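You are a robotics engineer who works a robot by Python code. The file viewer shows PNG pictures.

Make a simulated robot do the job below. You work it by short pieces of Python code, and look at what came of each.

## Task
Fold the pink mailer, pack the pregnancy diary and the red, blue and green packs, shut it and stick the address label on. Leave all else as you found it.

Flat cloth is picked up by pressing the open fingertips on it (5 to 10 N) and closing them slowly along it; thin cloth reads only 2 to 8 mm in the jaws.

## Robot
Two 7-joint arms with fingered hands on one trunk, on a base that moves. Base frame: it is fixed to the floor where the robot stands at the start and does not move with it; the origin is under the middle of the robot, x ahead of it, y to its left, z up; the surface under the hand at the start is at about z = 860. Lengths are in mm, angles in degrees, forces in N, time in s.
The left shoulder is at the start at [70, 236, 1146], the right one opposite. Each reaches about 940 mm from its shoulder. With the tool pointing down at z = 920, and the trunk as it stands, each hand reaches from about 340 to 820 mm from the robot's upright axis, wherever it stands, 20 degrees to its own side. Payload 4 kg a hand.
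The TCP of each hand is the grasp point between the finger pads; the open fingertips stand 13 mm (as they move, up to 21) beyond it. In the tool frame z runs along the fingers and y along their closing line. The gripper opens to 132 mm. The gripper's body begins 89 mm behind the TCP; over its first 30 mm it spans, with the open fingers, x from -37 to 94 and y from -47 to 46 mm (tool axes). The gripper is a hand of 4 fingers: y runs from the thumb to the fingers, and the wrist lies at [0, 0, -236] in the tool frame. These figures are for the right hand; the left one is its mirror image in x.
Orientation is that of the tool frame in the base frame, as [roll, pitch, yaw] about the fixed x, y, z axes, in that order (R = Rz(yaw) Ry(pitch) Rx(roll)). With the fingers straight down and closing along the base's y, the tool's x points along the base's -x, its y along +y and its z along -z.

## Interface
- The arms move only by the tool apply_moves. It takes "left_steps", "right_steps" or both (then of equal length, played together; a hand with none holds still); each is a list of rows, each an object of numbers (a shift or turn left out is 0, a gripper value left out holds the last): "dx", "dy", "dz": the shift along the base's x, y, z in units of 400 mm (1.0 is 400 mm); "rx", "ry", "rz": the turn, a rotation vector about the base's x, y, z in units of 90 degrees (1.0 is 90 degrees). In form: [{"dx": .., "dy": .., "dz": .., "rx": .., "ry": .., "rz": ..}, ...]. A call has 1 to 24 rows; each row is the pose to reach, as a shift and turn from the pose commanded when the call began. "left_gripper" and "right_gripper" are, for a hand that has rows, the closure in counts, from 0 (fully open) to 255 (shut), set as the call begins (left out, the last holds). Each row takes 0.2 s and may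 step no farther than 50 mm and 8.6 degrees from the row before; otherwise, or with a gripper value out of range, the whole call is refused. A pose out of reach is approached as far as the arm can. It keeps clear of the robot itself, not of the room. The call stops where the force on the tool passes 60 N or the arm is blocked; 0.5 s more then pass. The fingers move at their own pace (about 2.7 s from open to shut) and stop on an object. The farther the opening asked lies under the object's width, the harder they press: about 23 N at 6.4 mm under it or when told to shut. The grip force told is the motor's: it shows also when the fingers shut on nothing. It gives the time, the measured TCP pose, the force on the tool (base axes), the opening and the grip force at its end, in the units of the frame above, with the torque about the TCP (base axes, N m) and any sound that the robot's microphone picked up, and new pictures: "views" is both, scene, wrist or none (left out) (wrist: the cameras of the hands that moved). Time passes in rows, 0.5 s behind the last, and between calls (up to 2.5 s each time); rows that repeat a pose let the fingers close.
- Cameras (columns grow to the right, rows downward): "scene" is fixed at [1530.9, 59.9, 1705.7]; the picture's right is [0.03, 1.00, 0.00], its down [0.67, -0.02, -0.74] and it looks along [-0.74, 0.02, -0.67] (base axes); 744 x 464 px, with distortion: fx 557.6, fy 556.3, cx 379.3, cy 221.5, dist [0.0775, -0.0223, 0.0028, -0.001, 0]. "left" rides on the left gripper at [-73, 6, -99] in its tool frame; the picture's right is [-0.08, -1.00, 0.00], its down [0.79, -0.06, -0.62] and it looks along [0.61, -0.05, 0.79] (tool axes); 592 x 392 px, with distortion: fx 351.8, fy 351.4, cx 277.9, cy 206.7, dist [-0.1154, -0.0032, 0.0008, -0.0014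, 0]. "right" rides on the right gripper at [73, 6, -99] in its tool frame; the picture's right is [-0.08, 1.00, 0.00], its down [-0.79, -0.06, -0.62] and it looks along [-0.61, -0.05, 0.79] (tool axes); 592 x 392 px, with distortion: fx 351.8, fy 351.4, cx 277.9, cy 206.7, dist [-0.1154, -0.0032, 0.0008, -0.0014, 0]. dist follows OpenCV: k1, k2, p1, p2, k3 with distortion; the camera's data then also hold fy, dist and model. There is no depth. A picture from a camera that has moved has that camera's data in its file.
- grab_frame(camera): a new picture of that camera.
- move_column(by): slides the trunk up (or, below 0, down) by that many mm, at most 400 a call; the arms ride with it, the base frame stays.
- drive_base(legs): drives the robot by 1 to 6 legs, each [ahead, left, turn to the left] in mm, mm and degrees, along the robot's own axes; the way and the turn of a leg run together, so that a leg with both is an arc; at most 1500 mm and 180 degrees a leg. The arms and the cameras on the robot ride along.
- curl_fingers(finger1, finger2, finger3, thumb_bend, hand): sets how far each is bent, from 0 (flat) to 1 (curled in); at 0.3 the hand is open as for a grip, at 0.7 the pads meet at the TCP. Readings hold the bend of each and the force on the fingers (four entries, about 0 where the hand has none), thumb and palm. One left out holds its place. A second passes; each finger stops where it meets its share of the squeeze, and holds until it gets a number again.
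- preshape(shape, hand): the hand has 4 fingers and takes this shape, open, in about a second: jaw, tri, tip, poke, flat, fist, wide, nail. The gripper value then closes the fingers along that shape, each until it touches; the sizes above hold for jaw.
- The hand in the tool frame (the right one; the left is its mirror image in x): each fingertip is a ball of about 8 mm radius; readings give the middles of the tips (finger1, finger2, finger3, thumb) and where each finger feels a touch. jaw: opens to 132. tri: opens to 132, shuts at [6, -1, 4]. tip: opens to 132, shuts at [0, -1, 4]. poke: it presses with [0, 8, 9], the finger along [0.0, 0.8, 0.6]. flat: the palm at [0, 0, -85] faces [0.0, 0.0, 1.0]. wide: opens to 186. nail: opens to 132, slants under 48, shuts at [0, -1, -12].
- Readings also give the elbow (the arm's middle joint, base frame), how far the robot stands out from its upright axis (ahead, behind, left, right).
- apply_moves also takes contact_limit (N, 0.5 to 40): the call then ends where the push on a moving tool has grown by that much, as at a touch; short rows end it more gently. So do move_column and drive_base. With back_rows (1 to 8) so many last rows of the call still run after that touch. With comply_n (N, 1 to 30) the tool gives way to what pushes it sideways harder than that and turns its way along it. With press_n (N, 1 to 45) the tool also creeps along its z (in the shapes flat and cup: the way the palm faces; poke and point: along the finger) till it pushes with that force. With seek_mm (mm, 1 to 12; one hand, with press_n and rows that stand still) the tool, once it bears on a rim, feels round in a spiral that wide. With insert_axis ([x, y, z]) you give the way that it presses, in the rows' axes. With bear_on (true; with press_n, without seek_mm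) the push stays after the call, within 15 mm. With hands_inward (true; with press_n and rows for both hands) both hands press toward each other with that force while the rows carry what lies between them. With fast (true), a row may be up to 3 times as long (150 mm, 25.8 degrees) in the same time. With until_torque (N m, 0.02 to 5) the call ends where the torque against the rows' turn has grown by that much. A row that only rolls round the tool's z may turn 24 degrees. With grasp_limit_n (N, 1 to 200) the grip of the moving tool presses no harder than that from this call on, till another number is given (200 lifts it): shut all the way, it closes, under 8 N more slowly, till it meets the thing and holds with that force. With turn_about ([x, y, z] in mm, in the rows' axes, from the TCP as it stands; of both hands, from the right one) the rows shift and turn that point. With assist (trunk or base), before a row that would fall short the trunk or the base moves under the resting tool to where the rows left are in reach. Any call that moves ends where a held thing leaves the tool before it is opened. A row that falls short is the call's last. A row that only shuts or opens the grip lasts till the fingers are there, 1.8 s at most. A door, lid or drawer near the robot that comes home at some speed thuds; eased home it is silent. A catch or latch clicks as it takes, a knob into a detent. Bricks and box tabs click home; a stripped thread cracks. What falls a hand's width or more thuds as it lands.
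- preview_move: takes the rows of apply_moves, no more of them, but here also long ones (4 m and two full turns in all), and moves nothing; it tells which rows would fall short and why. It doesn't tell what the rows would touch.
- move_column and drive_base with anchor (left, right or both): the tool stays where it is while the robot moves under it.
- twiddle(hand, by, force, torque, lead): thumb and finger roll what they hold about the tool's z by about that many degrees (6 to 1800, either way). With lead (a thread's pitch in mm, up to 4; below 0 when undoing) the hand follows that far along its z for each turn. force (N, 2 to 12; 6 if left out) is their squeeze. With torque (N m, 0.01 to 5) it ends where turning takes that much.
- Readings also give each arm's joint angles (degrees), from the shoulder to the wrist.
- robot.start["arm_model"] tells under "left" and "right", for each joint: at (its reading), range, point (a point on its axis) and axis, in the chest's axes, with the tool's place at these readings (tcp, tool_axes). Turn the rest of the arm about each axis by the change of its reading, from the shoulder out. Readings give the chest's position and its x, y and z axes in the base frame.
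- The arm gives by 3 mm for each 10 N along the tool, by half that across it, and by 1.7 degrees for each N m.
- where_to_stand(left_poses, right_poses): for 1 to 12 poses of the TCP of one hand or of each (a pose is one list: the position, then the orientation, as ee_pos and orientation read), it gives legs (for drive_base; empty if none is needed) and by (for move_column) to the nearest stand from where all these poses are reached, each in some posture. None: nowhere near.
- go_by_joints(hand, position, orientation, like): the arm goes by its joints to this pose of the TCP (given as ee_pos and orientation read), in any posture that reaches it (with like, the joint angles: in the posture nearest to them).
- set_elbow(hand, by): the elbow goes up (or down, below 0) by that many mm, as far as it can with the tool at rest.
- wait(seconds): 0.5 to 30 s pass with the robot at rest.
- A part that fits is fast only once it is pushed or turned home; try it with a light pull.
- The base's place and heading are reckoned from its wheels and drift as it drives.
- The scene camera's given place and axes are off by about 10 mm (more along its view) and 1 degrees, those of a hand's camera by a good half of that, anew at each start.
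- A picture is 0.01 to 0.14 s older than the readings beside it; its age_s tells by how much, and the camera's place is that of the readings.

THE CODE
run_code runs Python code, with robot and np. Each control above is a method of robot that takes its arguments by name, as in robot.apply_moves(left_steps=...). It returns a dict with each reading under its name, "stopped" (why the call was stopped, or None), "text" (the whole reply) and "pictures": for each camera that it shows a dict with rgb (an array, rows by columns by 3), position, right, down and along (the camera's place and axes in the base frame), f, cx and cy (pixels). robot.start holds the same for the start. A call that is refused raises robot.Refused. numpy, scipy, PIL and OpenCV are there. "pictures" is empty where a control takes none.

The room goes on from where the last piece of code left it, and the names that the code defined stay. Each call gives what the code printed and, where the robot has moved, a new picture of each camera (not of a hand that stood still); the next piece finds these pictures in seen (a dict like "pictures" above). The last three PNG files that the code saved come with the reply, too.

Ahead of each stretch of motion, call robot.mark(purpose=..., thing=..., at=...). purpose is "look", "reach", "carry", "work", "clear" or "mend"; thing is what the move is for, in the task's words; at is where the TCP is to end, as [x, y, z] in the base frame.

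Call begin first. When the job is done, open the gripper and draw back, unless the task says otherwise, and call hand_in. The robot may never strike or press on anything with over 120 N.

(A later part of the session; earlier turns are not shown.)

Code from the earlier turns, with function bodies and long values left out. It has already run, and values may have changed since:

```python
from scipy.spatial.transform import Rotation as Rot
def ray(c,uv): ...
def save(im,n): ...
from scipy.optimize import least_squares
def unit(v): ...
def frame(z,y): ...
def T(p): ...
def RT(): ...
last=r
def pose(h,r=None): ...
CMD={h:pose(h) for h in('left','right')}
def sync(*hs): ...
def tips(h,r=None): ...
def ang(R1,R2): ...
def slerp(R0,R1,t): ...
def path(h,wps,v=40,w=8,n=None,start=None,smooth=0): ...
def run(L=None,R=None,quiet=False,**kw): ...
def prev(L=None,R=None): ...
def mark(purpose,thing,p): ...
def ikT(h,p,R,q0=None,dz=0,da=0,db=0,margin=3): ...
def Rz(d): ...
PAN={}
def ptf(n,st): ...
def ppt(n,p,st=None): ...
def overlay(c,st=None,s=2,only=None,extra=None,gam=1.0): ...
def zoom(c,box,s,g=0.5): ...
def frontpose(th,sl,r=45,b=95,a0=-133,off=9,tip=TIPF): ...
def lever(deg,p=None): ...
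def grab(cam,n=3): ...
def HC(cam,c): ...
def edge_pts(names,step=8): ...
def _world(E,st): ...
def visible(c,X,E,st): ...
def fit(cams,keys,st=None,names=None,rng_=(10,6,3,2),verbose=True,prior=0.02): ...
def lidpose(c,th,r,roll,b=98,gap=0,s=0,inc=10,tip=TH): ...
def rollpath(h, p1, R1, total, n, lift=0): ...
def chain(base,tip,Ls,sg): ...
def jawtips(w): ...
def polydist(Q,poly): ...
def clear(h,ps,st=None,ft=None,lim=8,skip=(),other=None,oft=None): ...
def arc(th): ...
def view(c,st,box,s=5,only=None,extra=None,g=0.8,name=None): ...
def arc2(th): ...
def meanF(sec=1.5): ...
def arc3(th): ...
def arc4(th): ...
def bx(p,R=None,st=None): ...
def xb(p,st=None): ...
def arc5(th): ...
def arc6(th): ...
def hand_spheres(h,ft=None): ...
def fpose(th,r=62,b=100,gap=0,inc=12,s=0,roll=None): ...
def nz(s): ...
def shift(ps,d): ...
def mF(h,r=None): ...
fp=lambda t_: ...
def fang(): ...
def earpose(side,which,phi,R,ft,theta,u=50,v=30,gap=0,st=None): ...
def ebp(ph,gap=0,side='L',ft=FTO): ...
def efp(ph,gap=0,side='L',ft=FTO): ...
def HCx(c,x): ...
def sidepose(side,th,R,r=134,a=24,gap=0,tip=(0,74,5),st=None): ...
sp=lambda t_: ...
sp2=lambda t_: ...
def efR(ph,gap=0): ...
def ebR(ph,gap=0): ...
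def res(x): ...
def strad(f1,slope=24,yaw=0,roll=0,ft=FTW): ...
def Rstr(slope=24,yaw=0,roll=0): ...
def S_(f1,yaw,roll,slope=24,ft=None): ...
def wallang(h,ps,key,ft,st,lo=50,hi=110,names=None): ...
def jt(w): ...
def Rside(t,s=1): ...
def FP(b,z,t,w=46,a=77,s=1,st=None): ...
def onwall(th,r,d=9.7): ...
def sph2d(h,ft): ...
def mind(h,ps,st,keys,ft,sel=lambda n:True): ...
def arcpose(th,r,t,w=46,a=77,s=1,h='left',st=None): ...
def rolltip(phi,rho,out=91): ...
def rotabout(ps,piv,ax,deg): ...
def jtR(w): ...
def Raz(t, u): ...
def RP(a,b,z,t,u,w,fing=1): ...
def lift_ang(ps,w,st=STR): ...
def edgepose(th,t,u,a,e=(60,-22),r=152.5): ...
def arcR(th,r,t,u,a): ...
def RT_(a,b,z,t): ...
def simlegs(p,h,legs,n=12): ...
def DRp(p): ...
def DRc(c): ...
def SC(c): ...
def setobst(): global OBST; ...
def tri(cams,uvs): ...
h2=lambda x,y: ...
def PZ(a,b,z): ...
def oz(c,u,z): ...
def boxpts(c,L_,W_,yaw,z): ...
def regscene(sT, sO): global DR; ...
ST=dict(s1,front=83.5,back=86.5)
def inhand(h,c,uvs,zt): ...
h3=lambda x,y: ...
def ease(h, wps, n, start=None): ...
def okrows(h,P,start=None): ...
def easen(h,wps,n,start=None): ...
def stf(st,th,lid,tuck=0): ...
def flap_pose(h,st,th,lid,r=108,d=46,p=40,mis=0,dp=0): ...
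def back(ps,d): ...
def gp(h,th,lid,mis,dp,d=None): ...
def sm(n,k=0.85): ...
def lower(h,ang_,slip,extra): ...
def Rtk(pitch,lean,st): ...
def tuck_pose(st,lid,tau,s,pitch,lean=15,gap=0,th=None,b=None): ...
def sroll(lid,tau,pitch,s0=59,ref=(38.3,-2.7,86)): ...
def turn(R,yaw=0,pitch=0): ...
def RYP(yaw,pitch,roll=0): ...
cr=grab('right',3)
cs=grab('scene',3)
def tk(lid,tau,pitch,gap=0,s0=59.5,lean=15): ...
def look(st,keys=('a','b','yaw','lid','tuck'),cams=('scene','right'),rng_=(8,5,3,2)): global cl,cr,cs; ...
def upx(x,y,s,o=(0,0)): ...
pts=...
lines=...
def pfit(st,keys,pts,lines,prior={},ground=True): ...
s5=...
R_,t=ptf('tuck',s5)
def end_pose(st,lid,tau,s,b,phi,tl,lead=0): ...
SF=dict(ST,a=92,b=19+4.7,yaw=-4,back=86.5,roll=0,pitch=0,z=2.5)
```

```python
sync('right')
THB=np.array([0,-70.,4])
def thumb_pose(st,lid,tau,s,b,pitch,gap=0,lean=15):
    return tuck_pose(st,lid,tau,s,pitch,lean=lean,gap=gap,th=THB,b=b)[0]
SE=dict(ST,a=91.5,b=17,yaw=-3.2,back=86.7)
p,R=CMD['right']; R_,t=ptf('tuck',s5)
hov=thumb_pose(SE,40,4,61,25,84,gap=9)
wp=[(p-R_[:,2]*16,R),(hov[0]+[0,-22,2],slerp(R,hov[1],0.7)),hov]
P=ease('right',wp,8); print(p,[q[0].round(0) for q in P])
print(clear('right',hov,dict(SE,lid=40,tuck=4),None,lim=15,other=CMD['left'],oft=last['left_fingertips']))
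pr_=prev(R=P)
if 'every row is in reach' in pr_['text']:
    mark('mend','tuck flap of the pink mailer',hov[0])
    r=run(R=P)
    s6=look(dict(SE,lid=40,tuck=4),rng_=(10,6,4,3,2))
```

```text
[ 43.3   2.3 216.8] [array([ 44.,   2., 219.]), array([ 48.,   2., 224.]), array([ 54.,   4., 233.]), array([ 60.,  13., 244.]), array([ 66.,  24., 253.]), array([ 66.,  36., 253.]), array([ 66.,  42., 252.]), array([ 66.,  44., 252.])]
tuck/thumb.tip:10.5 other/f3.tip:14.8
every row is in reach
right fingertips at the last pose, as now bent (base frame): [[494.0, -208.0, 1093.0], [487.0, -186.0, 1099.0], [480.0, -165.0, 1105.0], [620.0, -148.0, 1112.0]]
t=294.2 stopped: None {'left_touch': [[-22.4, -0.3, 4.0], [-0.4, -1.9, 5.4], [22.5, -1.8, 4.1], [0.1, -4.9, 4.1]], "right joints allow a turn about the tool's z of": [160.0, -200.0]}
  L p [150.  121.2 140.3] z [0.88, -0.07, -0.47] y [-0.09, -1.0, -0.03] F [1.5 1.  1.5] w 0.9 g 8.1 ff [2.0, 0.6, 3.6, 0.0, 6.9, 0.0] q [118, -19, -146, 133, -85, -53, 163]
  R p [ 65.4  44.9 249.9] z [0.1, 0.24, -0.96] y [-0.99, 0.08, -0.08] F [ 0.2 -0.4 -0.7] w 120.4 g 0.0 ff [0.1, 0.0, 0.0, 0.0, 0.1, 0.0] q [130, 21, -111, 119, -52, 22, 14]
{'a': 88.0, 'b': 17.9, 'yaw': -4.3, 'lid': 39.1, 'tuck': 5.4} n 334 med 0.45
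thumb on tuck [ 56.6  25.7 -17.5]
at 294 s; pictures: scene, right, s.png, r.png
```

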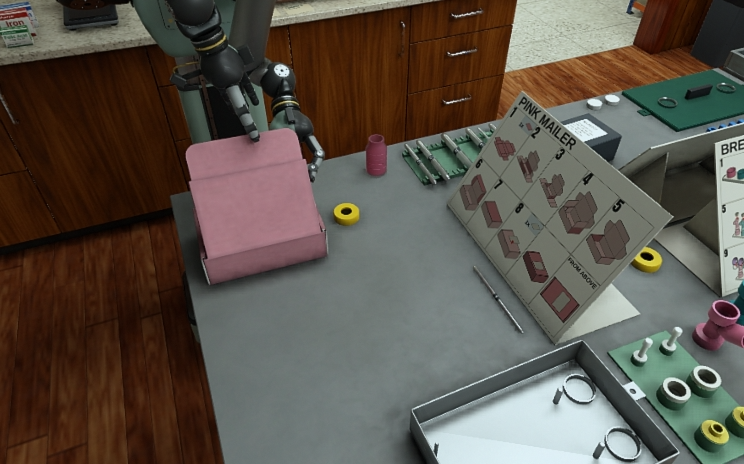

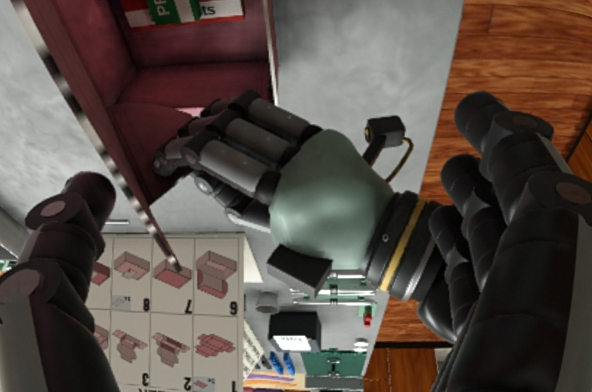

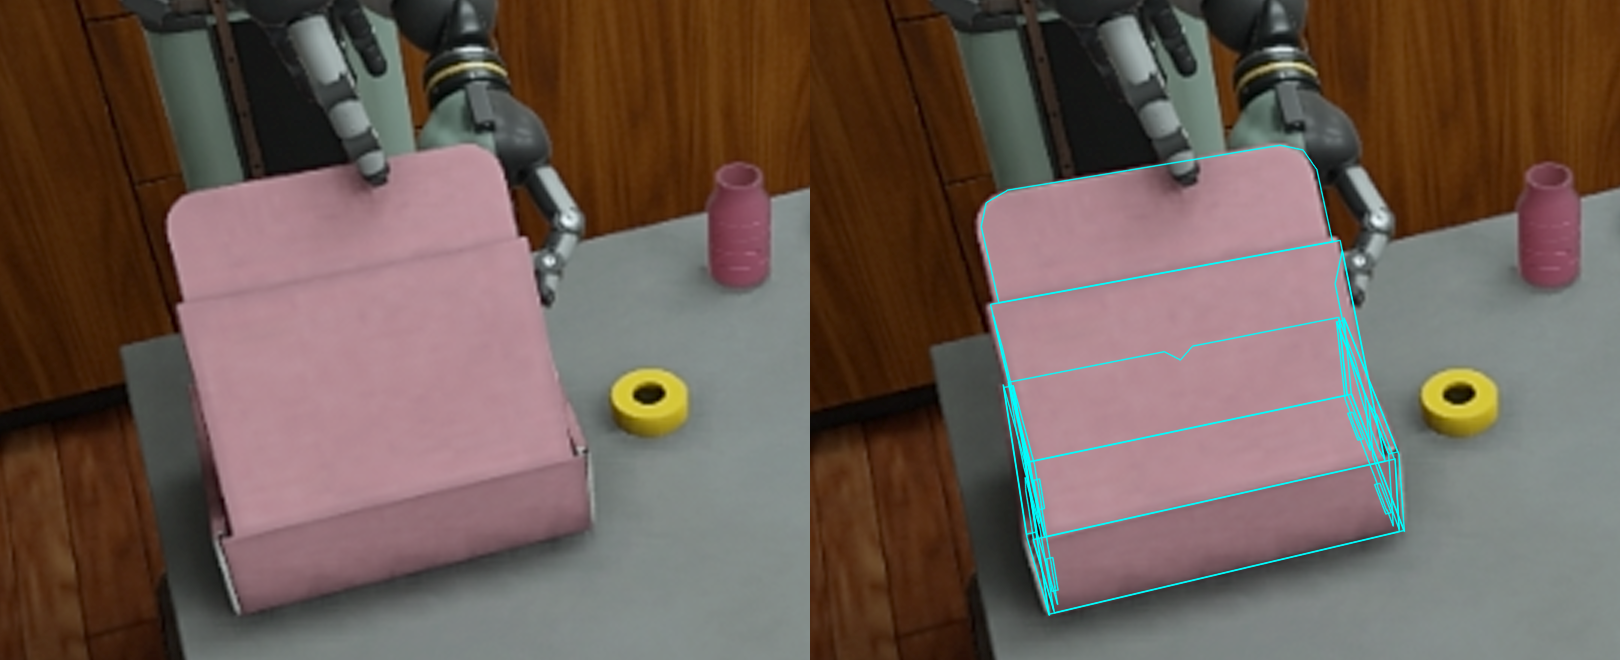

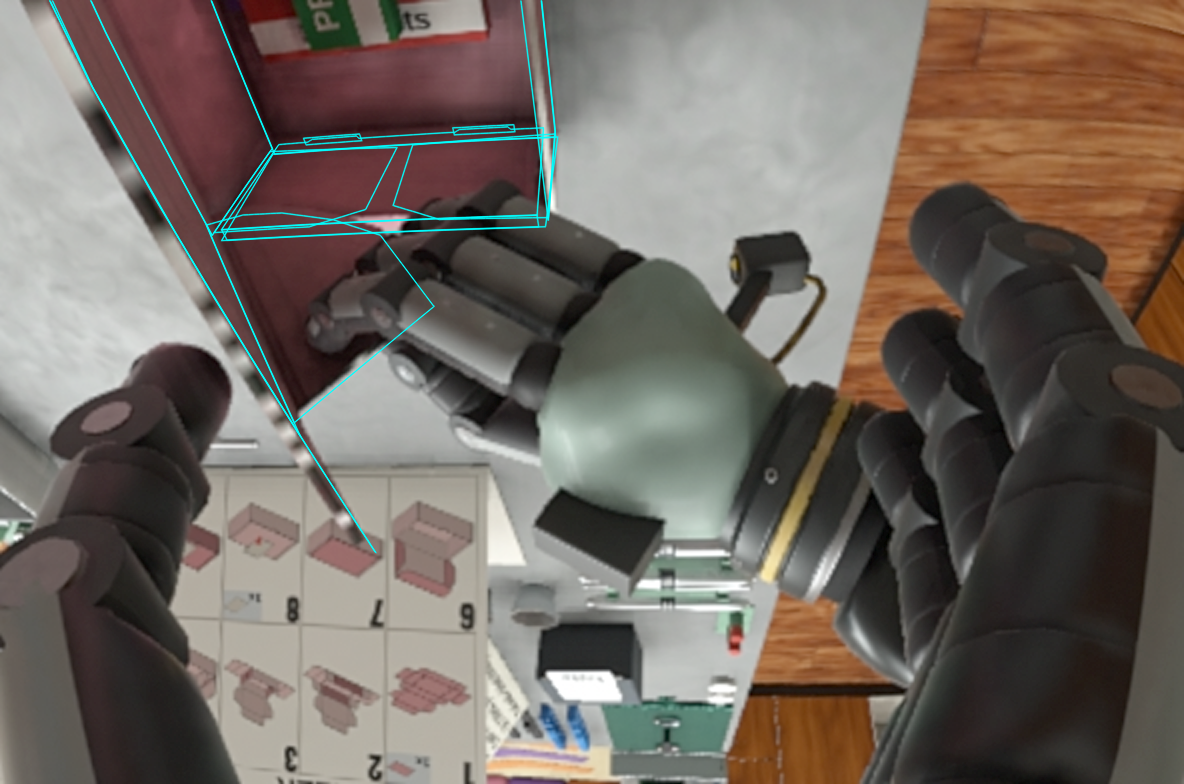

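```python
ST=dict(s6,tuck=2.0,roll=0,pitch=0,z=2.5); STL=dict(ST,a=ST['a']-1,b=ST['b']+4.7)
def thumb_pose(st,lid,tau,s,b,pitch,gap=0,lean=15,yw=0):
    s2=dict(st); s2.update(lid=lid,tuck=tau)
    c=ppt('tuck',np.array([[377+s,b,-(1.5+8.8+gap)]]),s2)[0]
    R=Rz(yw)@Rtk(pitch,lean,st); return (c-R@THB,R)
for yw in (0,20,30):
  for tau,s in((2,62),(20,59.5),(38,57.5)):
    ps=thumb_pose(ST,40,tau,s,45,84,yw=yw); q,ep,er,pp_=ikT('right',*ps)
    print(yw,tau,ps[0].round(0),pp_[5].round(0),round(ep),clear('right',ps,dict(ST,lid=40,tuck=tau),None,lim=20,other=CMD['left'],oft=last['left_fingertips']))
print([ (tau,clear('left',pose('left'),dict(STL,tuck=tau,lid=40),None,lim=12,skip=('dfL','lid'))) for tau in(30,35,40,45)])
```

```text
0 2 [ 59.  66. 248.] [ 30.   7. 475.] 0 other/f3.tip:-8.0 other/f3:-2.5 tuck/thumb.tip:0.0 tuck/thumb:4.9 other/f2.tip:10.8 other/f2:15.2
0 20 [ 46.  67. 234.] [ 17.   8. 461.] 0 other/f3.tip:-11.3 other/f3:-10.0 tuck/thumb.tip:-0.2 tuck/thumb:6.6 other/f2.tip:10.4 other/f2:11.9
0 38 [ 37.  68. 218.] [  8.   9. 445.] 0 other/f3:-9.2 other/f3.tip:-7.6 tuck/thumb.tip:-0.3 tuck/thumb:7.5 other/f2:13.2 other/thumb.tip:13.9 other/f2.tip:14.6
20 2 [ 61.  42. 248.] [ 54. -23. 475.] 0 tuck/thumb.tip:0.0 tuck/thumb:5.6
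20 20 [ 48.  43. 234.] [ 41. -22. 461.] 0 tuck/thumb.tip:-0.1 tuck/thumb:7.0
20 38 [ 39.  43. 218.] [ 32. -22. 445.] 0 tuck/thumb.tip:-0.3 tuck/thumb:7.7 other/thumb.tip:13.8
30 2 [ 66.  30. 248.] [ 70. -35. 475.] 0 tuck/thumb.tip:0.0 tuck/thumb:5.8
30 20 [ 52.  31. 234.] [ 56. -34. 461.] 0 tuck/thumb.tip:-0.2 tuck/thumb:7.2
30 38 [ 44.  32. 218.] [ 48. -34. 445.] 0 tuck/thumb.tip:-0.3 tuck/thumb:7.8 other/thumb.tip:13.7
[(30, ''), (35, 'tuck/f3:10.3'), (40, 'tuck/f3:4.5'), (45, 'tuck/f3:-1.1 tuck/body:10.6')]
at 294 s; pictures: none, as the robot has not moved
```

```python
sync('right')
def sr(lid,tau,pitch,s0=62.0,ref=(39.1,2,84)): return s0-9.3*np.radians((lid-ref[0])+(tau-ref[1])-(ref[2]-pitch))
wp=[thumb_pose(ST,39.1,2,62,43,84,gap=4,yw=22),thumb_pose(ST,39.1,2,62,45,84,yw=22)]
for u in np.linspace(0.2,1,5):
    l_,t_,p_=39.1+1.5*u,2+38*u,84-5*u
    wp.append(thumb_pose(ST,l_,t_,sr(l_,t_,p_),45,p_,yw=22))
P=easen('right',wp,12)
pr_=prev(R=P)
if 'every row is in reach' in pr_['text']:
    mark('work','tuck flap of the pink mailer',P[-1][0])
    r=run(R=P+[P[-1]]); print(P[-1][0],r['right_fingertips'],r['right_mean force'],r['left_mean force'],r['right_moment'])
    s6=look(dict(ST,lid=42,tuck=30),rng_=(10,6,4,3,2))
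```

```text
every row is in reach
right fingertips at the last pose, as now bent (base frame): [[488.0, -235.0, 1045.0], [474.0, -218.0, 1051.0], [460.0, -200.0, 1057.0], [584.0, -139.0, 1077.0]]
t=297.0 stopped: None {'left_touch': [[-22.0, -1.5, 4.9], [0.7, -1.5, 5.4], [22.7, -2.4, 4.0], [-0.2, -5.3, 3.5]], 'right_touch': [None, None, None, [1.1, -66.9, 10.7]], "right joints allow a turn about the tool's z of": [40.0, -90.0]}
  L p [150.7 121.4 139. ] z [0.88, -0.07, -0.47] y [-0.09, -1.0, -0.03] F [-1.9 -0.7 -6.2] w 0.9 g 8.2 ff [0.8, 1.1, 4.6, 0.0, 6.3, 0.1] q [117, -19, -146, 133, -85, -53, 164]
  R p [ 37.4  43.9 210.5] z [0.12, 0.31, -0.94] y [-0.95, -0.25, -0.2] F [0.2 0.3 5.4] w 121.2 g 0.1 ff [0.0, 0.1, 0.1, 0.1, 5.1, 0.0] q [128, 24, -114, 127, -46, 12, -3]
Traceback (most recent call last):
  File "code186", line 11, in <module>
    r=run(R=P+[P[-1]]); print(P[-1][0],r['right_fingertips'],r['right_mean force'],r['left_mean force'],r['right_moment'])
                                                             ~^^^^^^^^^^^^^^^^^^^^
KeyError: 'right_mean force'
at 297 s; pictures: scene, right
```

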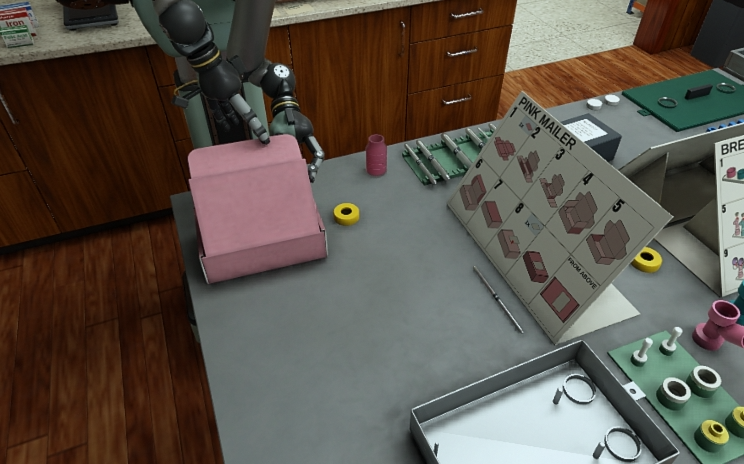

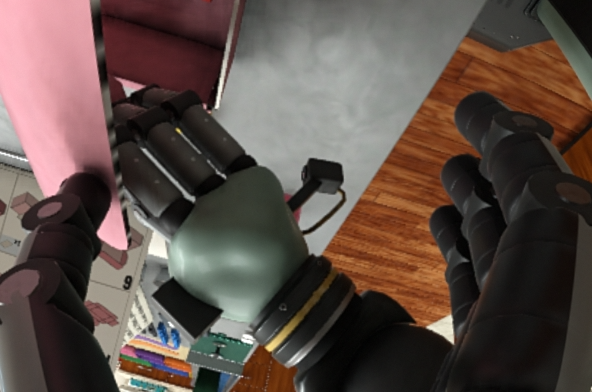

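```python
print(P[-1][0],r['right_fingertips'],r['right_moment'],r['left_moment'])
s6=look(dict(ST,lid=43,tuck=28),keys=('a','b','yaw','lid','tuck'),rng_=(10,6,4,3,2))
cl=grab('left',2); save(overlay(cl,dict(s6,a=s6['a']-1,b=s6['b']+4.7),s=2,gam=0.55),'l.png')
```

```text
[ 38.9  42.9 208.6] [[23.1, 68.1, 5.1], [0.4, 68.0, 4.9], [-22.8, 67.7, 4.5], [-0.5, -71.2, 2.8]] [0.24, -0.3, 0.03] [0.03, 0.0, -0.05]
{'a': 87.0, 'b': 20.1, 'yaw': -5.9, 'lid': 40.7, 'tuck': 33.6} n 334 med 0.56
thumb on tuck [59.2 44.3 -8.1]
at 297 s; pictures: s.png, r.png, l.png
```

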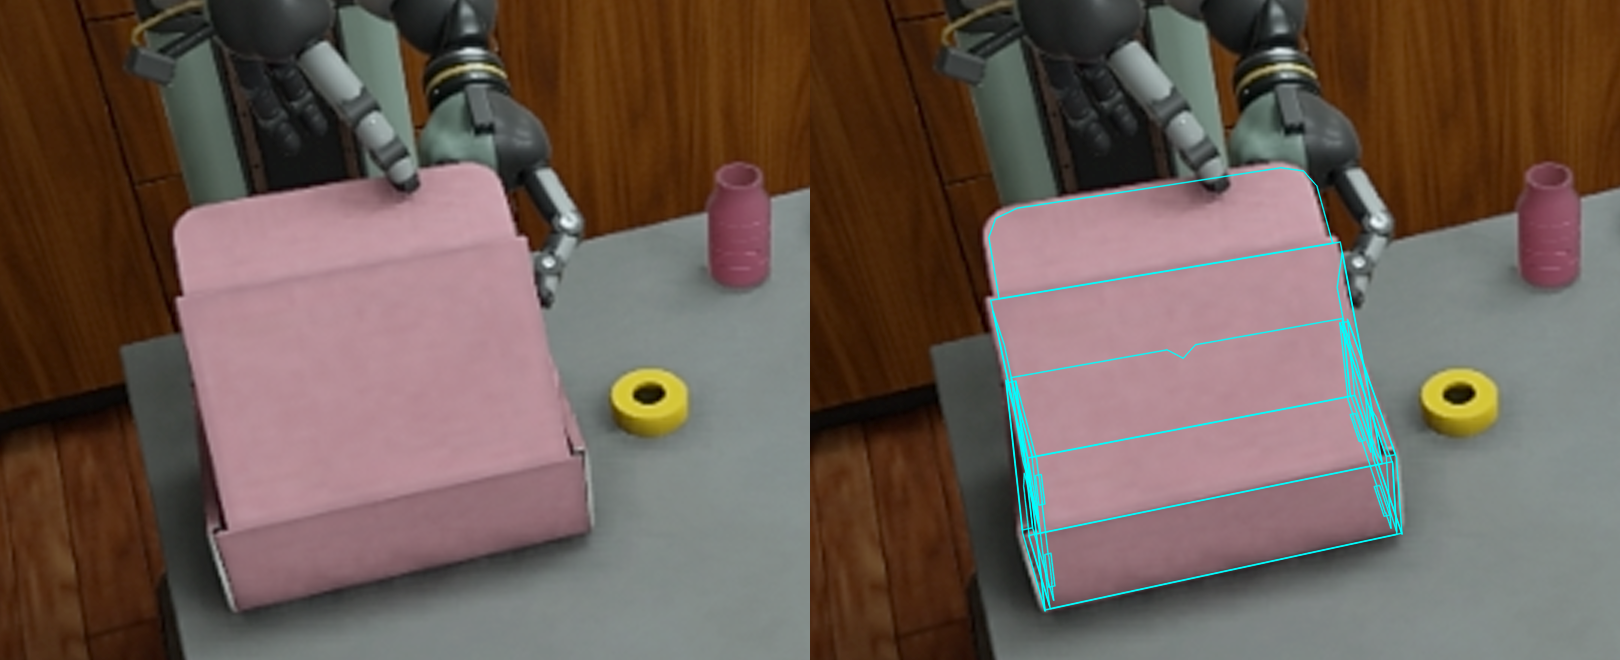

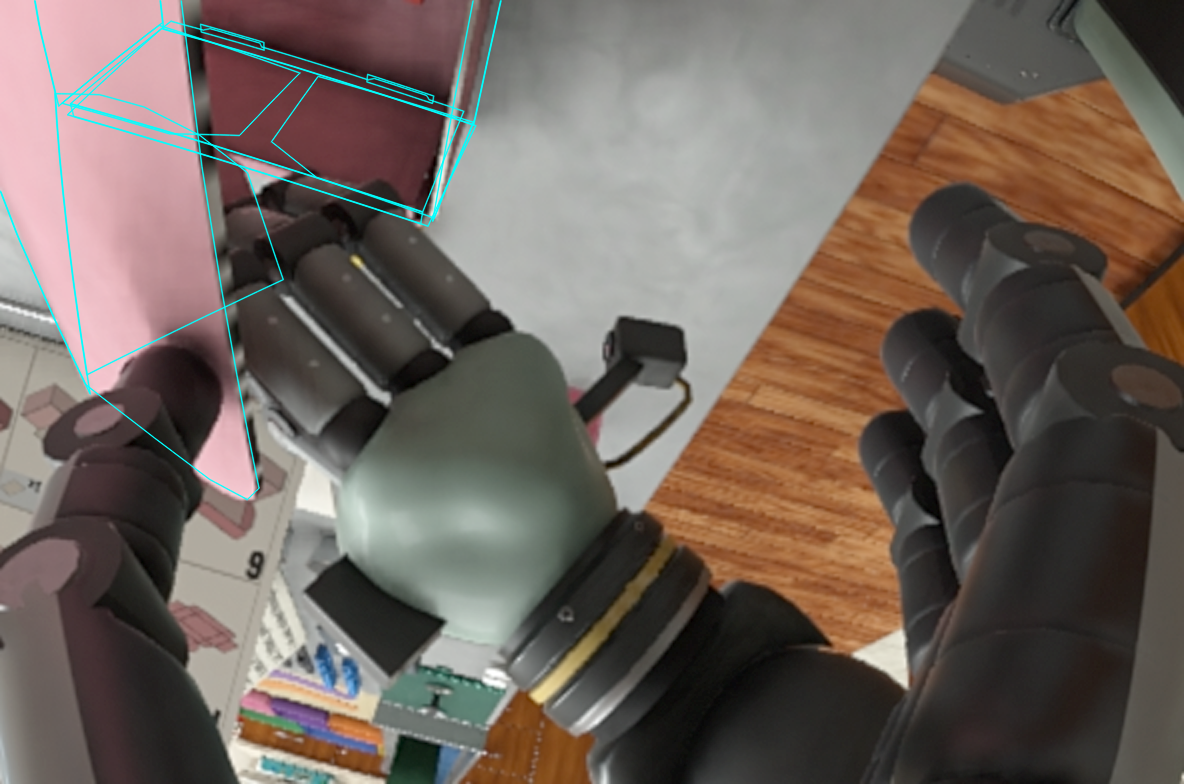

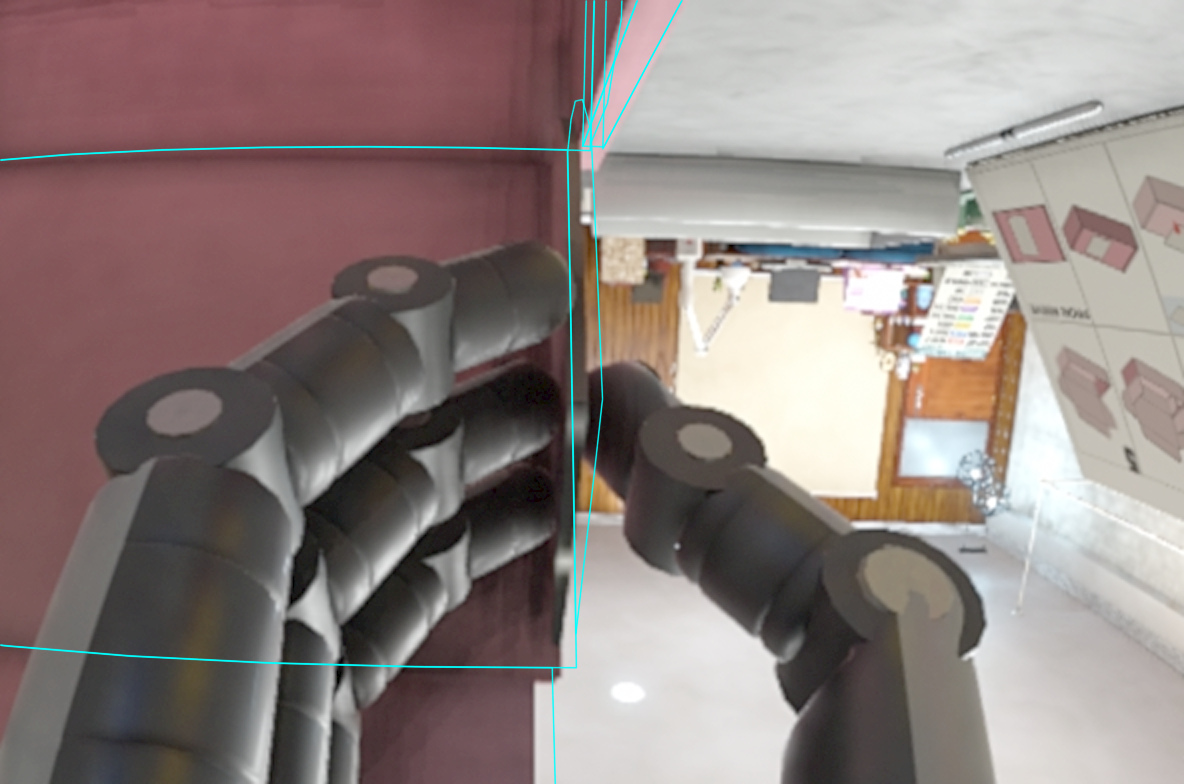

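```python
sync()
ST=dict(s6,a=87,b=19.3,yaw=-5.6,lid=43,tuck=25); STL=dict(ST,a=ST['a']-1,b=ST['b']+3.5)
ES,EB,EPH,ETL=32,92,28,18
eg,_=end_pose(STL,43,25,ES,EB,EPH,ETL); preE=back(eg,42); print(eg,preE[0])
l0_=CMD['left']
def RYPl(yaw,pitch,roll=0):
    p_=np.radians(pitch); R=frame([np.cos(p_),0,-np.sin(p_)],[0,-1,0]); return Rz(yaw)@R@Rz(roll)
print(ang(RYPl(-5,28),l0_[1]),[(ro,round(ang(RYPl(-75,27,ro),preE[1]))) for ro in(-120,-90,90,110,120)])
```

```text
(array([128.2, 114.1, 208.2]), array([[ 0.8,  0.5,  0.2],
       [ 0.4, -0.3, -0.9],
       [-0.4,  0.8, -0.5]])) [120.2 150.3 227.9]
1.7848753114924942 [(-120, 6), (-90, 24), (90, 156), (110, 136), (120, 126)]
at 297 s; pictures: none, as the robot has not moved
```

```python
l1=l0_
w1=(l1[0]+[-30,16,6],RYPl(-32,36,-4))
w2=(l1[0]+[-48,62,36],RYPl(-58,36,-50))
w3=(preE[0]+[-8,22,-8],slerp(w2[1],preE[1],0.8))
PL=easen('left',[w1,w2,w3,preE],20); print(len(PL))
q=np.array(last['left_joint angles'])
for i,b_ in enumerate(PL):
    q,ep,er,pp_=ikT('left',*b_,q0=q,margin=0)
    print(b_[0].round(0),np.round(q).astype(int),round(ep,1),clear('left',b_,STL,jt(36),lim=11,other=CMD['right'],oft=last['right_fingertips']))
pr_=prev(L=PL)
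```

```text
27
[150. 122. 139.] [ 118  -17 -146  133  -83  -55  161] 0.0 lid/f3.tip:7.4 lid/f3:9.5 other/f3:10.7
[149. 122. 139.] [ 118  -16 -146  134  -82  -56  159] 0.0 lid/f3.tip:8.5 lid/f3:10.6
[147. 123. 140.] [ 119  -15 -147  135  -80  -58  157] 0.1 lid/f3.tip:10.1
[145. 124. 140.] [ 119  -12 -147  136  -76  -60  151] 0.2 
[142. 126. 141.] [ 121   -8 -147  137  -68  -63  141] 0.2 
[139. 128. 141.] [ 122    3 -147  139  -52  -67  116] 0.1 
[133. 131. 142.] [ 118   31 -147  141  -13  -66   53] 0.1 
[128. 134. 144.] [ 115   43 -147  141   -1  -58   30] 0.1 
[122. 138. 146.] [ 116   51 -147  141    0  -48   22] 0.2 
[118. 146. 150.] [ 119   56 -147  141   -4  -40   26] 0.0 
[114. 155. 156.] [ 122   62 -147  141   -8  -31   31] 0.2 tuck/f3:7.6
[110. 165. 163.] [ 124   68 -147  140  -11  -21   35] 0.0 tuck/f3:7.7
[106. 175. 170.] [ 127   73 -147  138  -14  -11   39] 0.1 
[104. 182. 176.] [ 128   77 -147  136  -16   -3   44] 0.0 
[105. 181. 184.] [ 129   76 -146  134  -18    2   53] 0.0 
[106. 179. 192.] [ 130   76 -145  132  -18    6   61] 0.0 
[108. 177. 199.] [ 130   75 -144  131  -18   10   69] 0.0 
[109. 176. 206.] [ 130   75 -143  129  -18   14   75] 0.0 
[110. 174. 212.] [ 129   74 -143  128  -17   17   81] 0.0 
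[112. 173. 216.] [ 129   74 -142  127  -17   19   86] 0.0 
[113. 169. 220.] [ 128   73 -141  126  -15   20   91] 0.0 
[115. 164. 223.] [ 127   73 -141  125  -14   21   94] 0.1 
[117. 160. 224.] [ 126   72 -140  125  -13   22   97] 0.1 
[118. 156. 226.] [ 125   71 -140  124  -12   22   99] 0.1 
[119. 153. 227.] [ 124   71 -140  124  -11   22  101] 0.1 
[120. 151. 228.] [ 124   70 -139  124  -11   22  102] 0.0 
[120. 150. 228.] [ 124   70 -139  124  -10   22  102] 0.0 
Traceback (most recent call last):
  File "code189", line 10, in <module>
    pr_=prev(L=PL)
  File "code9", line 68, in prev
    r=robot.preview_move(**a); print(r['text']); return r
Refused: the rows must be a list of 1 to 24 entries
at 297 s; pictures: none, as the robot has not moved
```

```python
def easek(h,wps,n,k=0.5,start=None,nmax=24):
    D=path(h,wps,n=240,start=start,smooth=120)
    while True:
        P_=[D[min(239,max(0,int(round(x*240))-1))] for x in sm(n,k)]
        if okrows(h,P_,start): return P_
        n+=1
w1=(l1[0]+[-28,20,2],RYPl(-32,35,-4))
w2=(l1[0]+[-46,70,24],RYPl(-58,36,-50))
PL=easek('left',[w1,w2,w3,preE],20,k=0.6); print(len(PL))
print([(i,c_) for i,c_ in enumerate(clear('left',b_,STL,jt(36),lim=11,other=CMD['right'],oft=last['right_fingertips']) for b_ in PL) if c_])
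pr_=prev(L=PL)
mark('clear','dust flap of the pink mailer',CMD['left'][0])
r=run(L=[CMD['left']],left_gripper=int(255*(1-36/132)))
s6=look(dict(ST),rng_=(8,5,3,2))
```

```text
24
[(0, 'lid/f3.tip:9.1'), (5, 'dfL/f2.tip:10.9')]
every row is in reach
left fingertips at the last pose, as now bent (base frame): [[554.0, -69.0, 1099.0], [569.0, -54.0, 1089.0], [583.0, -38.0, 1080.0], [558.0, -51.0, 1076.0]]
t=299.1 stopped: None {'left_mean force': [-0.29, -0.1, -1.33], 'right_mean force': [0.47, 0.81, 2.39], 'right_touch': [None, None, None, [0.8, -63.9, 11.2]], "left joints allow a turn about the tool's z of": [330.0, -10.0]}
  L p [150.6 121.7 138.9] z [0.88, -0.07, -0.47] y [-0.09, -1.0, -0.03] F [-1.  -0.7 -0.3] w 35.0 g 0.0 ff [0.0, 0.1, 0.0, 0.0, 0.0, 0.0] q [117, -19, -146, 133, -85, -53, 164]
  R p [ 37.   43.1 209.2] z [0.11, 0.3, -0.95] y [-0.95, -0.25, -0.19] F [0.5 0.4 1.8] w 120.0 g 0.0 ff [0.1, 0.0, 0.1, 0.0, 1.5, 0.0] q [127, 24, -114, 127, -46, 13, -3]
{'a': 91.4, 'b': 17.1, 'yaw': -5.3, 'lid': 44.2, 'tuck': 28.6} n 308 med 0.31
thumb on tuck [59.  45.8 -9.2]
at 299 s; pictures: scene, left, s.png, r.png
```

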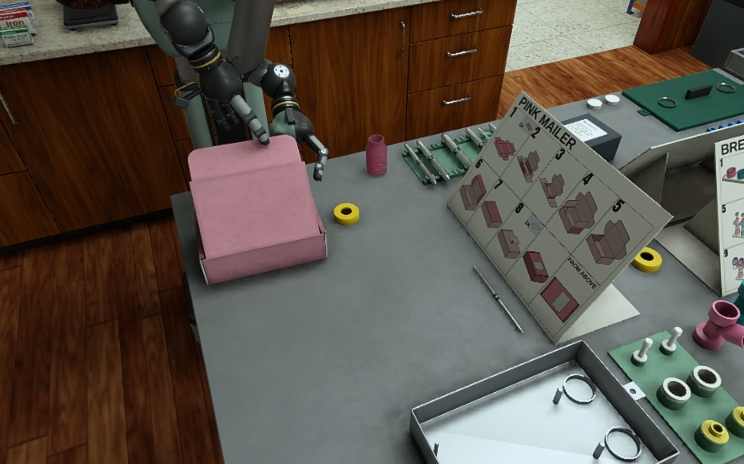

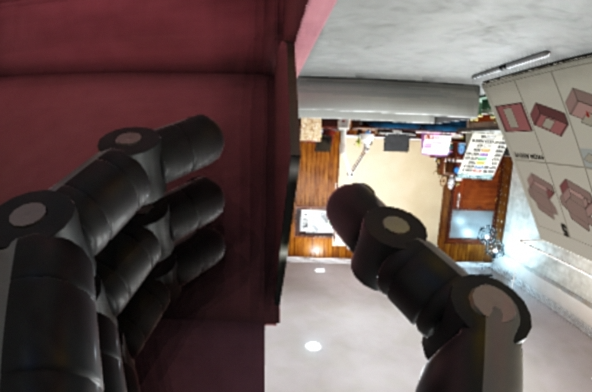

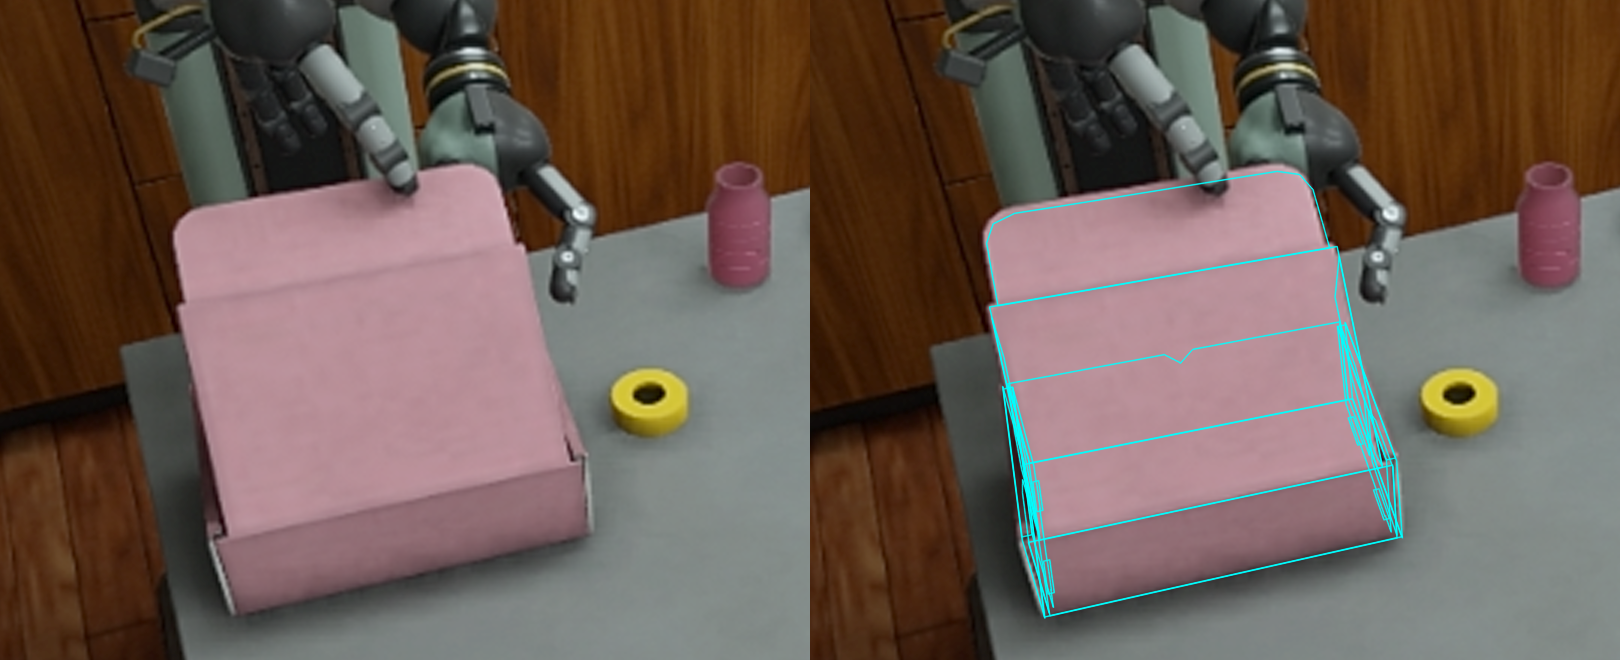

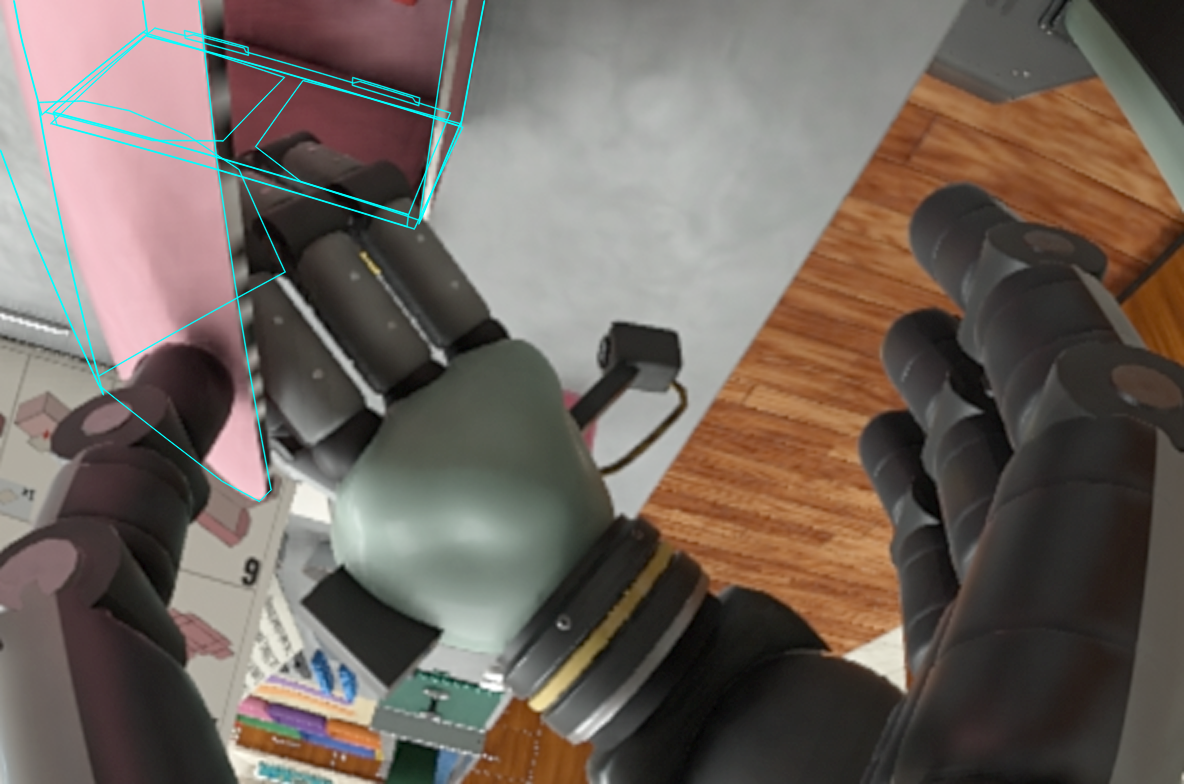

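```python
ST=dict(s6,a=90.5,lid=45,tuck=24.5); STL=dict(ST,a=ST['a']-1,b=ST['b']+3.5)
def fork(st,lid,tau,s,b,phi,tl,lead):
    s2=dict(st); s2.update(lid=lid,tuck=tau); R_,t=ptf('tuck',s2)
    (p_,R),_=end_pose(st,lid,tau,s,b,phi,tl,lead)
    n=-R.T@R_[:,2]
    w=(18.0+23*n[0]-1*n[2])/n[1]-17
    th=np.array([0,-w/2-9,4]); f1=np.array([-23,w/2+8,5]); d=R_.T@R@(f1-th)
    c=t+R_@np.array([377+s,b,9.5]); return (c-R@th,R),s2,w,d
res=[]
for phi in (15,30,45,55):
  for tl in (10,20,30,40):
    for lead in (0,15,30,45):
      for s in (22,28,34,40):
        ps,s2,w,d=fork(STL,45,80,s,96,phi,tl,lead)
        if w<-1 or s+d[0]>62 or 96+d[1]>98: continue
        nm_,C_,r_=hand_spheres('left',jt(max(w,0))); X=ps[0]+C_@ps[1].T; m=[]
        for n in('dfL','lid'):
            R_,t=ptf(n,s2); Xl=(X-t)@R_; m.append((np.hypot(polydist(Xl[:,:2],PAN[n][3][:,:2]),Xl[:,2])-r_-1).min())
        R_,t=ptf('tuck',s2); Xl=(X-t)@R_; dd=np.hypot(polydist(Xl[:,:2],PAN['tuck'][3][:,:2]),Xl[:,2])-r_-1
        mt=min(dd[i] for i in range(len(dd)) if not nm_[i].endswith('tip'))
        if min(m)>1.5 and mt>-1: res.append((round(d[0],1),round(d[1],1),phi,tl,lead,s,round(w,1),round(min(m),1),round(mt,1),ps[1][:,2].round(2).tolist()))
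for x in sorted(res,reverse=True)[:25]: print(x)
```

```text
(np.float64(18.0), np.float64(-21.8), 15, 40, 0, 40, np.float64(7.3), np.float64(3.7), np.float64(1.3), [0.44, -0.78, -0.44])
(np.float64(15.5), np.float64(-28.2), 30, 40, 15, 40, np.float64(11.8), np.float64(3.0), np.float64(2.2), [0.67, -0.73, -0.16])
(np.float64(14.1), np.float64(-21.5), 30, 30, 0, 40, np.float64(4.4), np.float64(2.6), np.float64(2.8), [0.56, -0.8, -0.2])
(np.float64(11.7), np.float64(-25.7), 30, 40, 0, 40, np.float64(7.3), np.float64(5.0), np.float64(1.3), [0.6, -0.72, -0.35])
(np.float64(10.9), np.float64(-21.6), 45, 20, 0, 40, np.float64(2.5), np.float64(1.8), np.float64(4.1), [0.68, -0.73, 0.06])
(np.float64(8.6), np.float64(-28.8), 45, 40, 15, 40, np.float64(9.5), np.float64(3.9), np.float64(2.7), [0.79, -0.62, -0.05])
(np.float64(8.1), np.float64(-24.4), 45, 30, 0, 40, np.float64(4.4), np.float64(4.4), np.float64(2.8), [0.72, -0.68, -0.1])
(np.float64(8.1), np.float64(-24.4), 45, 30, 0, 34, np.float64(4.4), np.float64(1.5), np.float64(2.8), [0.72, -0.68, -0.1])
(np.float64(8.0), np.float64(-25.9), 55, 30, 15, 40, np.float64(6.0), np.float64(2.0), np.float64(4.3), [0.8, -0.57, 0.17])
(np.float64(7.0), np.float64(-23.2), 55, 20, 0, 40, np.float64(2.5), np.float64(3.2), np.float64(4.1), [0.78, -0.61, 0.11])
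(np.float64(4.7), np.float64(-27.9), 45, 40, 0, 40, np.float64(7.3), np.float64(5.2), np.float64(1.3), [0.75, -0.61, -0.26])
(np.float64(4.2), np.float64(-28.5), 55, 40, 15, 40, np.float64(8.0), np.float64(4.7), np.float64(3.0), [0.85, -0.52, 0.02])
(np.float64(4.2), np.float64(-28.5), 55, 40, 15, 34, np.float64(8.0), np.float64(1.9), np.float64(3.0), [0.85, -0.52, 0.02])
(np.float64(3.7), np.float64(-25.5), 55, 30, 0, 40, np.float64(4.4), np.float64(5.7), np.float64(2.8), [0.82, -0.57, -0.05])
(np.float64(3.7), np.float64(-25.5), 55, 30, 0, 34, np.float64(4.4), np.float64(3.0), np.float64(2.8), [0.82, -0.57, -0.05])
(np.float64(-0.2), np.float64(-28.3), 55, 40, 0, 40, np.float64(7.3), np.float64(6.2), np.float64(1.3), [0.83, -0.52, -0.22])
(np.float64(-0.2), np.float64(-28.3), 55, 40, 0, 34, np.float64(7.3), np.float64(1.6), np.float64(1.3), [0.83, -0.52, -0.22])
at 299 s; pictures: none, as the robot has not moved
```

```python
WL=55
def chain_of(h,w):
    nm_,C_,r_=hand_spheres(h,jt(w) if h=='left' else jtR(w)); i=[k for k,n in enumerate(nm_) if n.startswith('thumb')]
    return C_[i],r_[i]
for w in (50,55,70,90,120):
    C_,r_=chain_of('right',w); d=C_[-1]-C_[-3]; d2=C_[-3]-C_[-6]
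    print(w,'joint',C_[-3].round(1),'tip',C_[-1].round(1),'incl',np.degrees(np.arctan2(d[1],d[2])).round(0),'mid incl',np.degrees(np.arctan2(d2[1],d2[2])).round(0))
def lid_pose(st,lid,r,b,t=33,roll=8,gap=0):
    s2=dict(st); s2['lid']=lid; R_,t0=ptf('lid',s2)
    R=Rz(st['yaw'])@Rot.from_rotvec([0,np.radians(roll),0]).as_matrix()@Rside(t,1)
    C_,r_=chain_of('left',WL); n=-R_[:,2]
    low=((C_@R.T)@n-r_).min()-(R@C_[-1])@n
    c=t0+R_@np.array([227.5+r,b,0])+n*(1.0-low+gap)
    return (c-R@C_[-1],R),s2
for t_,ro in((33,0),(33,10),(38,10)):
  for lid in (45,66,93):
    ps,s2=lid_pose(STL,lid,48,12,t_,ro); q,ep,er,pp_=ikT('left',*ps,q0=[110,30,-120,90,-50,10,70])
    print(t_,ro,lid,ps[0].round(0),np.round(q).astype(int),round(ep,1),clear('left',ps,dict(s2,tuck=24.5 if lid==45 else 95),jt(WL),lim=22,other=CMD['right'] if lid==45 else None,oft=last['right_fingertips'],skip=('back','dfL','dfR')))
```

```text
50 joint [  0.  -47.5  -7.9] tip [  0. -34.   4.] incl 48.0 mid incl 14.0
55 joint [  0.  -49.6  -8.4] tip [  0.  -36.5   4. ] incl 47.0 mid incl 12.0
70 joint [  0.  -55.7  -9.7] tip [  0. -44.   4.] incl 40.0 mid incl 7.0
90 joint [  0.  -63.  -11.6] tip [  0. -54.   4.] incl 30.0 mid incl -0.0
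120 joint [  0.  -71.9 -13.8] tip [  0. -69.   4.] incl 9.0 mid incl -13.0
33 0 45 [221.  -8. 142.] [ 102   22 -112   82  -43   28   69] 0.0 lid/thumb.tip:0.0 lid/thumb:0.6 other/cam:6.5 lid/f1.tip:9.3 lid/f1:15.0
33 0 66 [207.  -7. 131.] [ 101   23 -112   86  -42   25   70] 0.0 lid/thumb.tip:0.0 lid/thumb:0.9
33 0 93 [197.  -6. 110.] [  99   24 -113   88  -40   23   70] 0.0 lid/thumb.tip:-0.0 lid/thumb:1.1
33 10 45 [225.  -8. 142.] [ 100   16 -113   70  -48   42   68] 0.1 lid/thumb.tip:0.0 lid/thumb:0.8 lid/f1.tip:16.8
33 10 66 [211.  -7. 131.] [ 100   18 -113   74  -46   39   69] 0.0 lid/thumb.tip:0.0 lid/thumb:1.1
33 10 93 [201.  -6. 110.] [  98   19 -113   76  -45   36   70] 0.0 lid/thumb.tip:-0.0 lid/thumb:1.1
38 10 45 [226.  -6. 144.] [  99   20 -111   72  -44   42   68] 0.1 lid/thumb.tip:0.0 lid/thumb:0.2 lid/f1.tip:20.8
38 10 66 [212.  -5. 133.] [  98   22 -111   76  -43   39   69] 0.0 lid/thumb.tip:0.0 lid/thumb:0.3
38 10 93 [202.  -4. 112.] [  96   23 -111   78  -41   37   70] 0.0 lid/thumb.tip:-0.0 lid/thumb:0.3
at 299 s; pictures: none, as the robot has not moved
```

```python
sync('left'); l1=CMD['left']
LT,LRO=33,10
preH,_=lid_pose(STL,45,48,12,LT,LRO,gap=9)
w1=(l1[0]+[-28,22,0],RYPl(-32,35,-4))
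w2=(l1[0]+[-22,105,20],slerp(w1[1],preH[1],0.45))
w3=(np.array([215,150,178.]),slerp(w1[1],preH[1],0.9))
w4=(preH[0]+[4,30,16],preH[1])
PL=easek('left',[w1,w2,w3,w4,preH],20,k=0.7); print(len(PL))
q=np.array(last['left_joint angles'])
for i,b_ in enumerate(PL):
    q,ep,er,pp_=ikT('left',*b_,q0=q,margin=0)
    print(b_[0].round(0),np.round(q).astype(int),round(ep,1),clear('left',b_,STL,jt(55),lim=14,other=CMD['right'],oft=last['right_fingertips']))
pr_=prev(L=PL)
```

```text
25
[149. 123. 139.] [ 118  -17 -147  134  -82  -56  160] 0.1 lid/f3.tip:7.4 tuck/f3:8.4 other/f3:8.9 lid/f3:9.6 tuck/body:12.4
[147. 124. 139.] [ 118  -15 -147  135  -80  -58  157] 0.1 tuck/f3:8.7 lid/f3.tip:9.3 other/f3:10.1 lid/f3:11.5
[145. 126. 139.] [ 119  -12 -147  136  -77  -61  152] 0.2 tuck/f3:9.5 lid/f3.tip:11.8 other/f3:12.0
[142. 129. 139.] [ 120   -5 -147  137  -67  -65  137] 0.1 tuck/f3:11.0
[138. 132. 139.] [ 120   15 -147  139  -37  -69   91] 0.2 tuck/f3:12.2
[134. 135. 139.] [ 113   39 -147  140    1  -65   34] 0.1 
[128. 140. 139.] [ 112   47 -147  141    6  -56   20] 0.1 
[124. 148. 140.] [ 114   54 -147  141    2  -46   17] 0.1 
[124. 164. 144.] [ 121   57 -146  140  -11  -37   30] 0.0 tuck/f3:12.8 dfL/f3.tip:13.1
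[125. 182. 148.] [ 127   59 -147  138  -20  -25   39] 0.1 
[127. 204. 153.] [ 132   61 -147  134  -27  -12   44] 0.0 
[132. 219. 159.] [ 135   61 -146  129  -31    0   48] 0.0 
[150. 208. 164.] [ 132   54 -144  121  -31   11   55] 0.0 
[172. 188. 169.] [ 128   47 -140  112  -31   22   61] 0.1 
[195. 168. 173.] [ 124   40 -137  101  -31   33   65] 0.1 lid/f1.tip:4.5 dfL/f1.tip:4.5 lid/f1:5.1 dfL/f1:6.5 tuck/f1:9.1 tuck/f1.tip:10.8
[212. 147. 176.] [ 120   34 -135   91  -32   43   68] 0.0 
[220. 119. 175.] [ 117   30 -133   87  -31   45   71] 0.0 
[225.  89. 171.] [ 115   26 -131   83  -31   46   73] 0.0 lid/thumb.tip:14.0 dfL/thumb.tip:14.0
[229.  64. 169.] [ 113   23 -130   80  -31   47   75] 0.0 
[232.  45. 166.] [ 111   20 -129   77  -31   48   77] 0.0 
[233.  28. 163.] [ 110   18 -128   74  -31   49   78] 0.0 
[234.  14. 158.] [ 109   16 -127   73  -31   49   79] 0.0 
[233.   4. 155.] [ 108   15 -127   72  -30   49   79] 0.1 lid/thumb.tip:13.4
[233.  -2. 151.] [ 107   14 -127   72  -30   48   80] 0.1 lid/thumb.tip:11.3 lid/thumb:12.0
[232.  -9. 148.] [ 107   14 -127   71  -30   48   80] 0.1 lid/thumb.tip:9.0 lid/thumb:9.8
Traceback (most recent call last):
  File "code193", line 13, in <module>
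    pr_=prev(L=PL)
  File "code9", line 68, in prev
    r=robot.preview_move(**a); print(r['text']); return r
Refused: the rows must be a list of 1 to 24 entries
at 299 s; pictures: none, as the robot has not moved
```

```python
w2=(l1[0]+[-15,100,22],slerp(w1[1],preH[1],0.45))
w3=(np.array([218,182,190.]),slerp(w1[1],preH[1],0.9))
w4=(preH[0]+[4,36,20],preH[1])
PL=easek('left',[w1,w2,w3,w4,preH],20,k=0.55); print(len(PL))
print([(i,c_) for i,c_ in enumerate(clear('left',b_,STL,jt(55),lim=10,other=CMD['right'],oft=last['right_fingertips']) for b_ in PL) if c_])
if len(PL)<=24:
  pr_=prev(L=PL)
  if 'every row is in reach' in pr_['text']:
    mark('reach','lid of the pink mailer',preH[0])
    r=run(L=PL,left_gripper=int(255*(1-WL/132)))
    s6=look(dict(ST),rng_=(6,4,3,2))
    cl=grab('left',3); save(overlay(cl,dict(s6,a=s6['a']-1,b=s6['b']+3.5),s=2,gam=0.8,extra=tips('left')),'l.png')
```

```text
25
[(0, 'lid/f3.tip:8.2 tuck/f3:8.5 other/f3:9.4'), (1, 'tuck/f3:9.4'), (24, 'lid/thumb.tip:9.0 lid/thumb:9.8')]
at 299 s; pictures: none, as the robot has not moved
```

```python
PL=easek('left',[w1,w2,w3,w4,preH],20,k=0.45); print(len(PL))
if len(PL)<=24:
  pr_=prev(L=PL)
  if 'every row is in reach' in pr_['text']:
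    mark('reach','lid of the pink mailer',preH[0])
    r=run(L=PL,left_gripper=int(255*(1-WL/132)))
    s6=look(dict(ST),rng_=(6,4,3,2))
    cl=grab('left',3); save(overlay(cl,dict(s6,a=s6['a']-1,b=s6['b']+3.5),s=2,gam=0.8,extra=tips('left')),'l.png')
```

```text
24
left hand would fall short: row 4 (row 4: joint 3 at its end (1 is at the shoulder); short by 4.0 mm and 3.0 degrees; another posture of the arm reaches the last pose; with assist the robot looks for a place from which the rows are in reach)
left fingertips at the last pose, as now bent (base frame): [[712.0, -187.0, 1021.0], [734.0, -182.0, 1017.0], [755.0, -175.0, 1013.0], [717.0, -140.0, 990.0]]
at 299 s; pictures: scene
```

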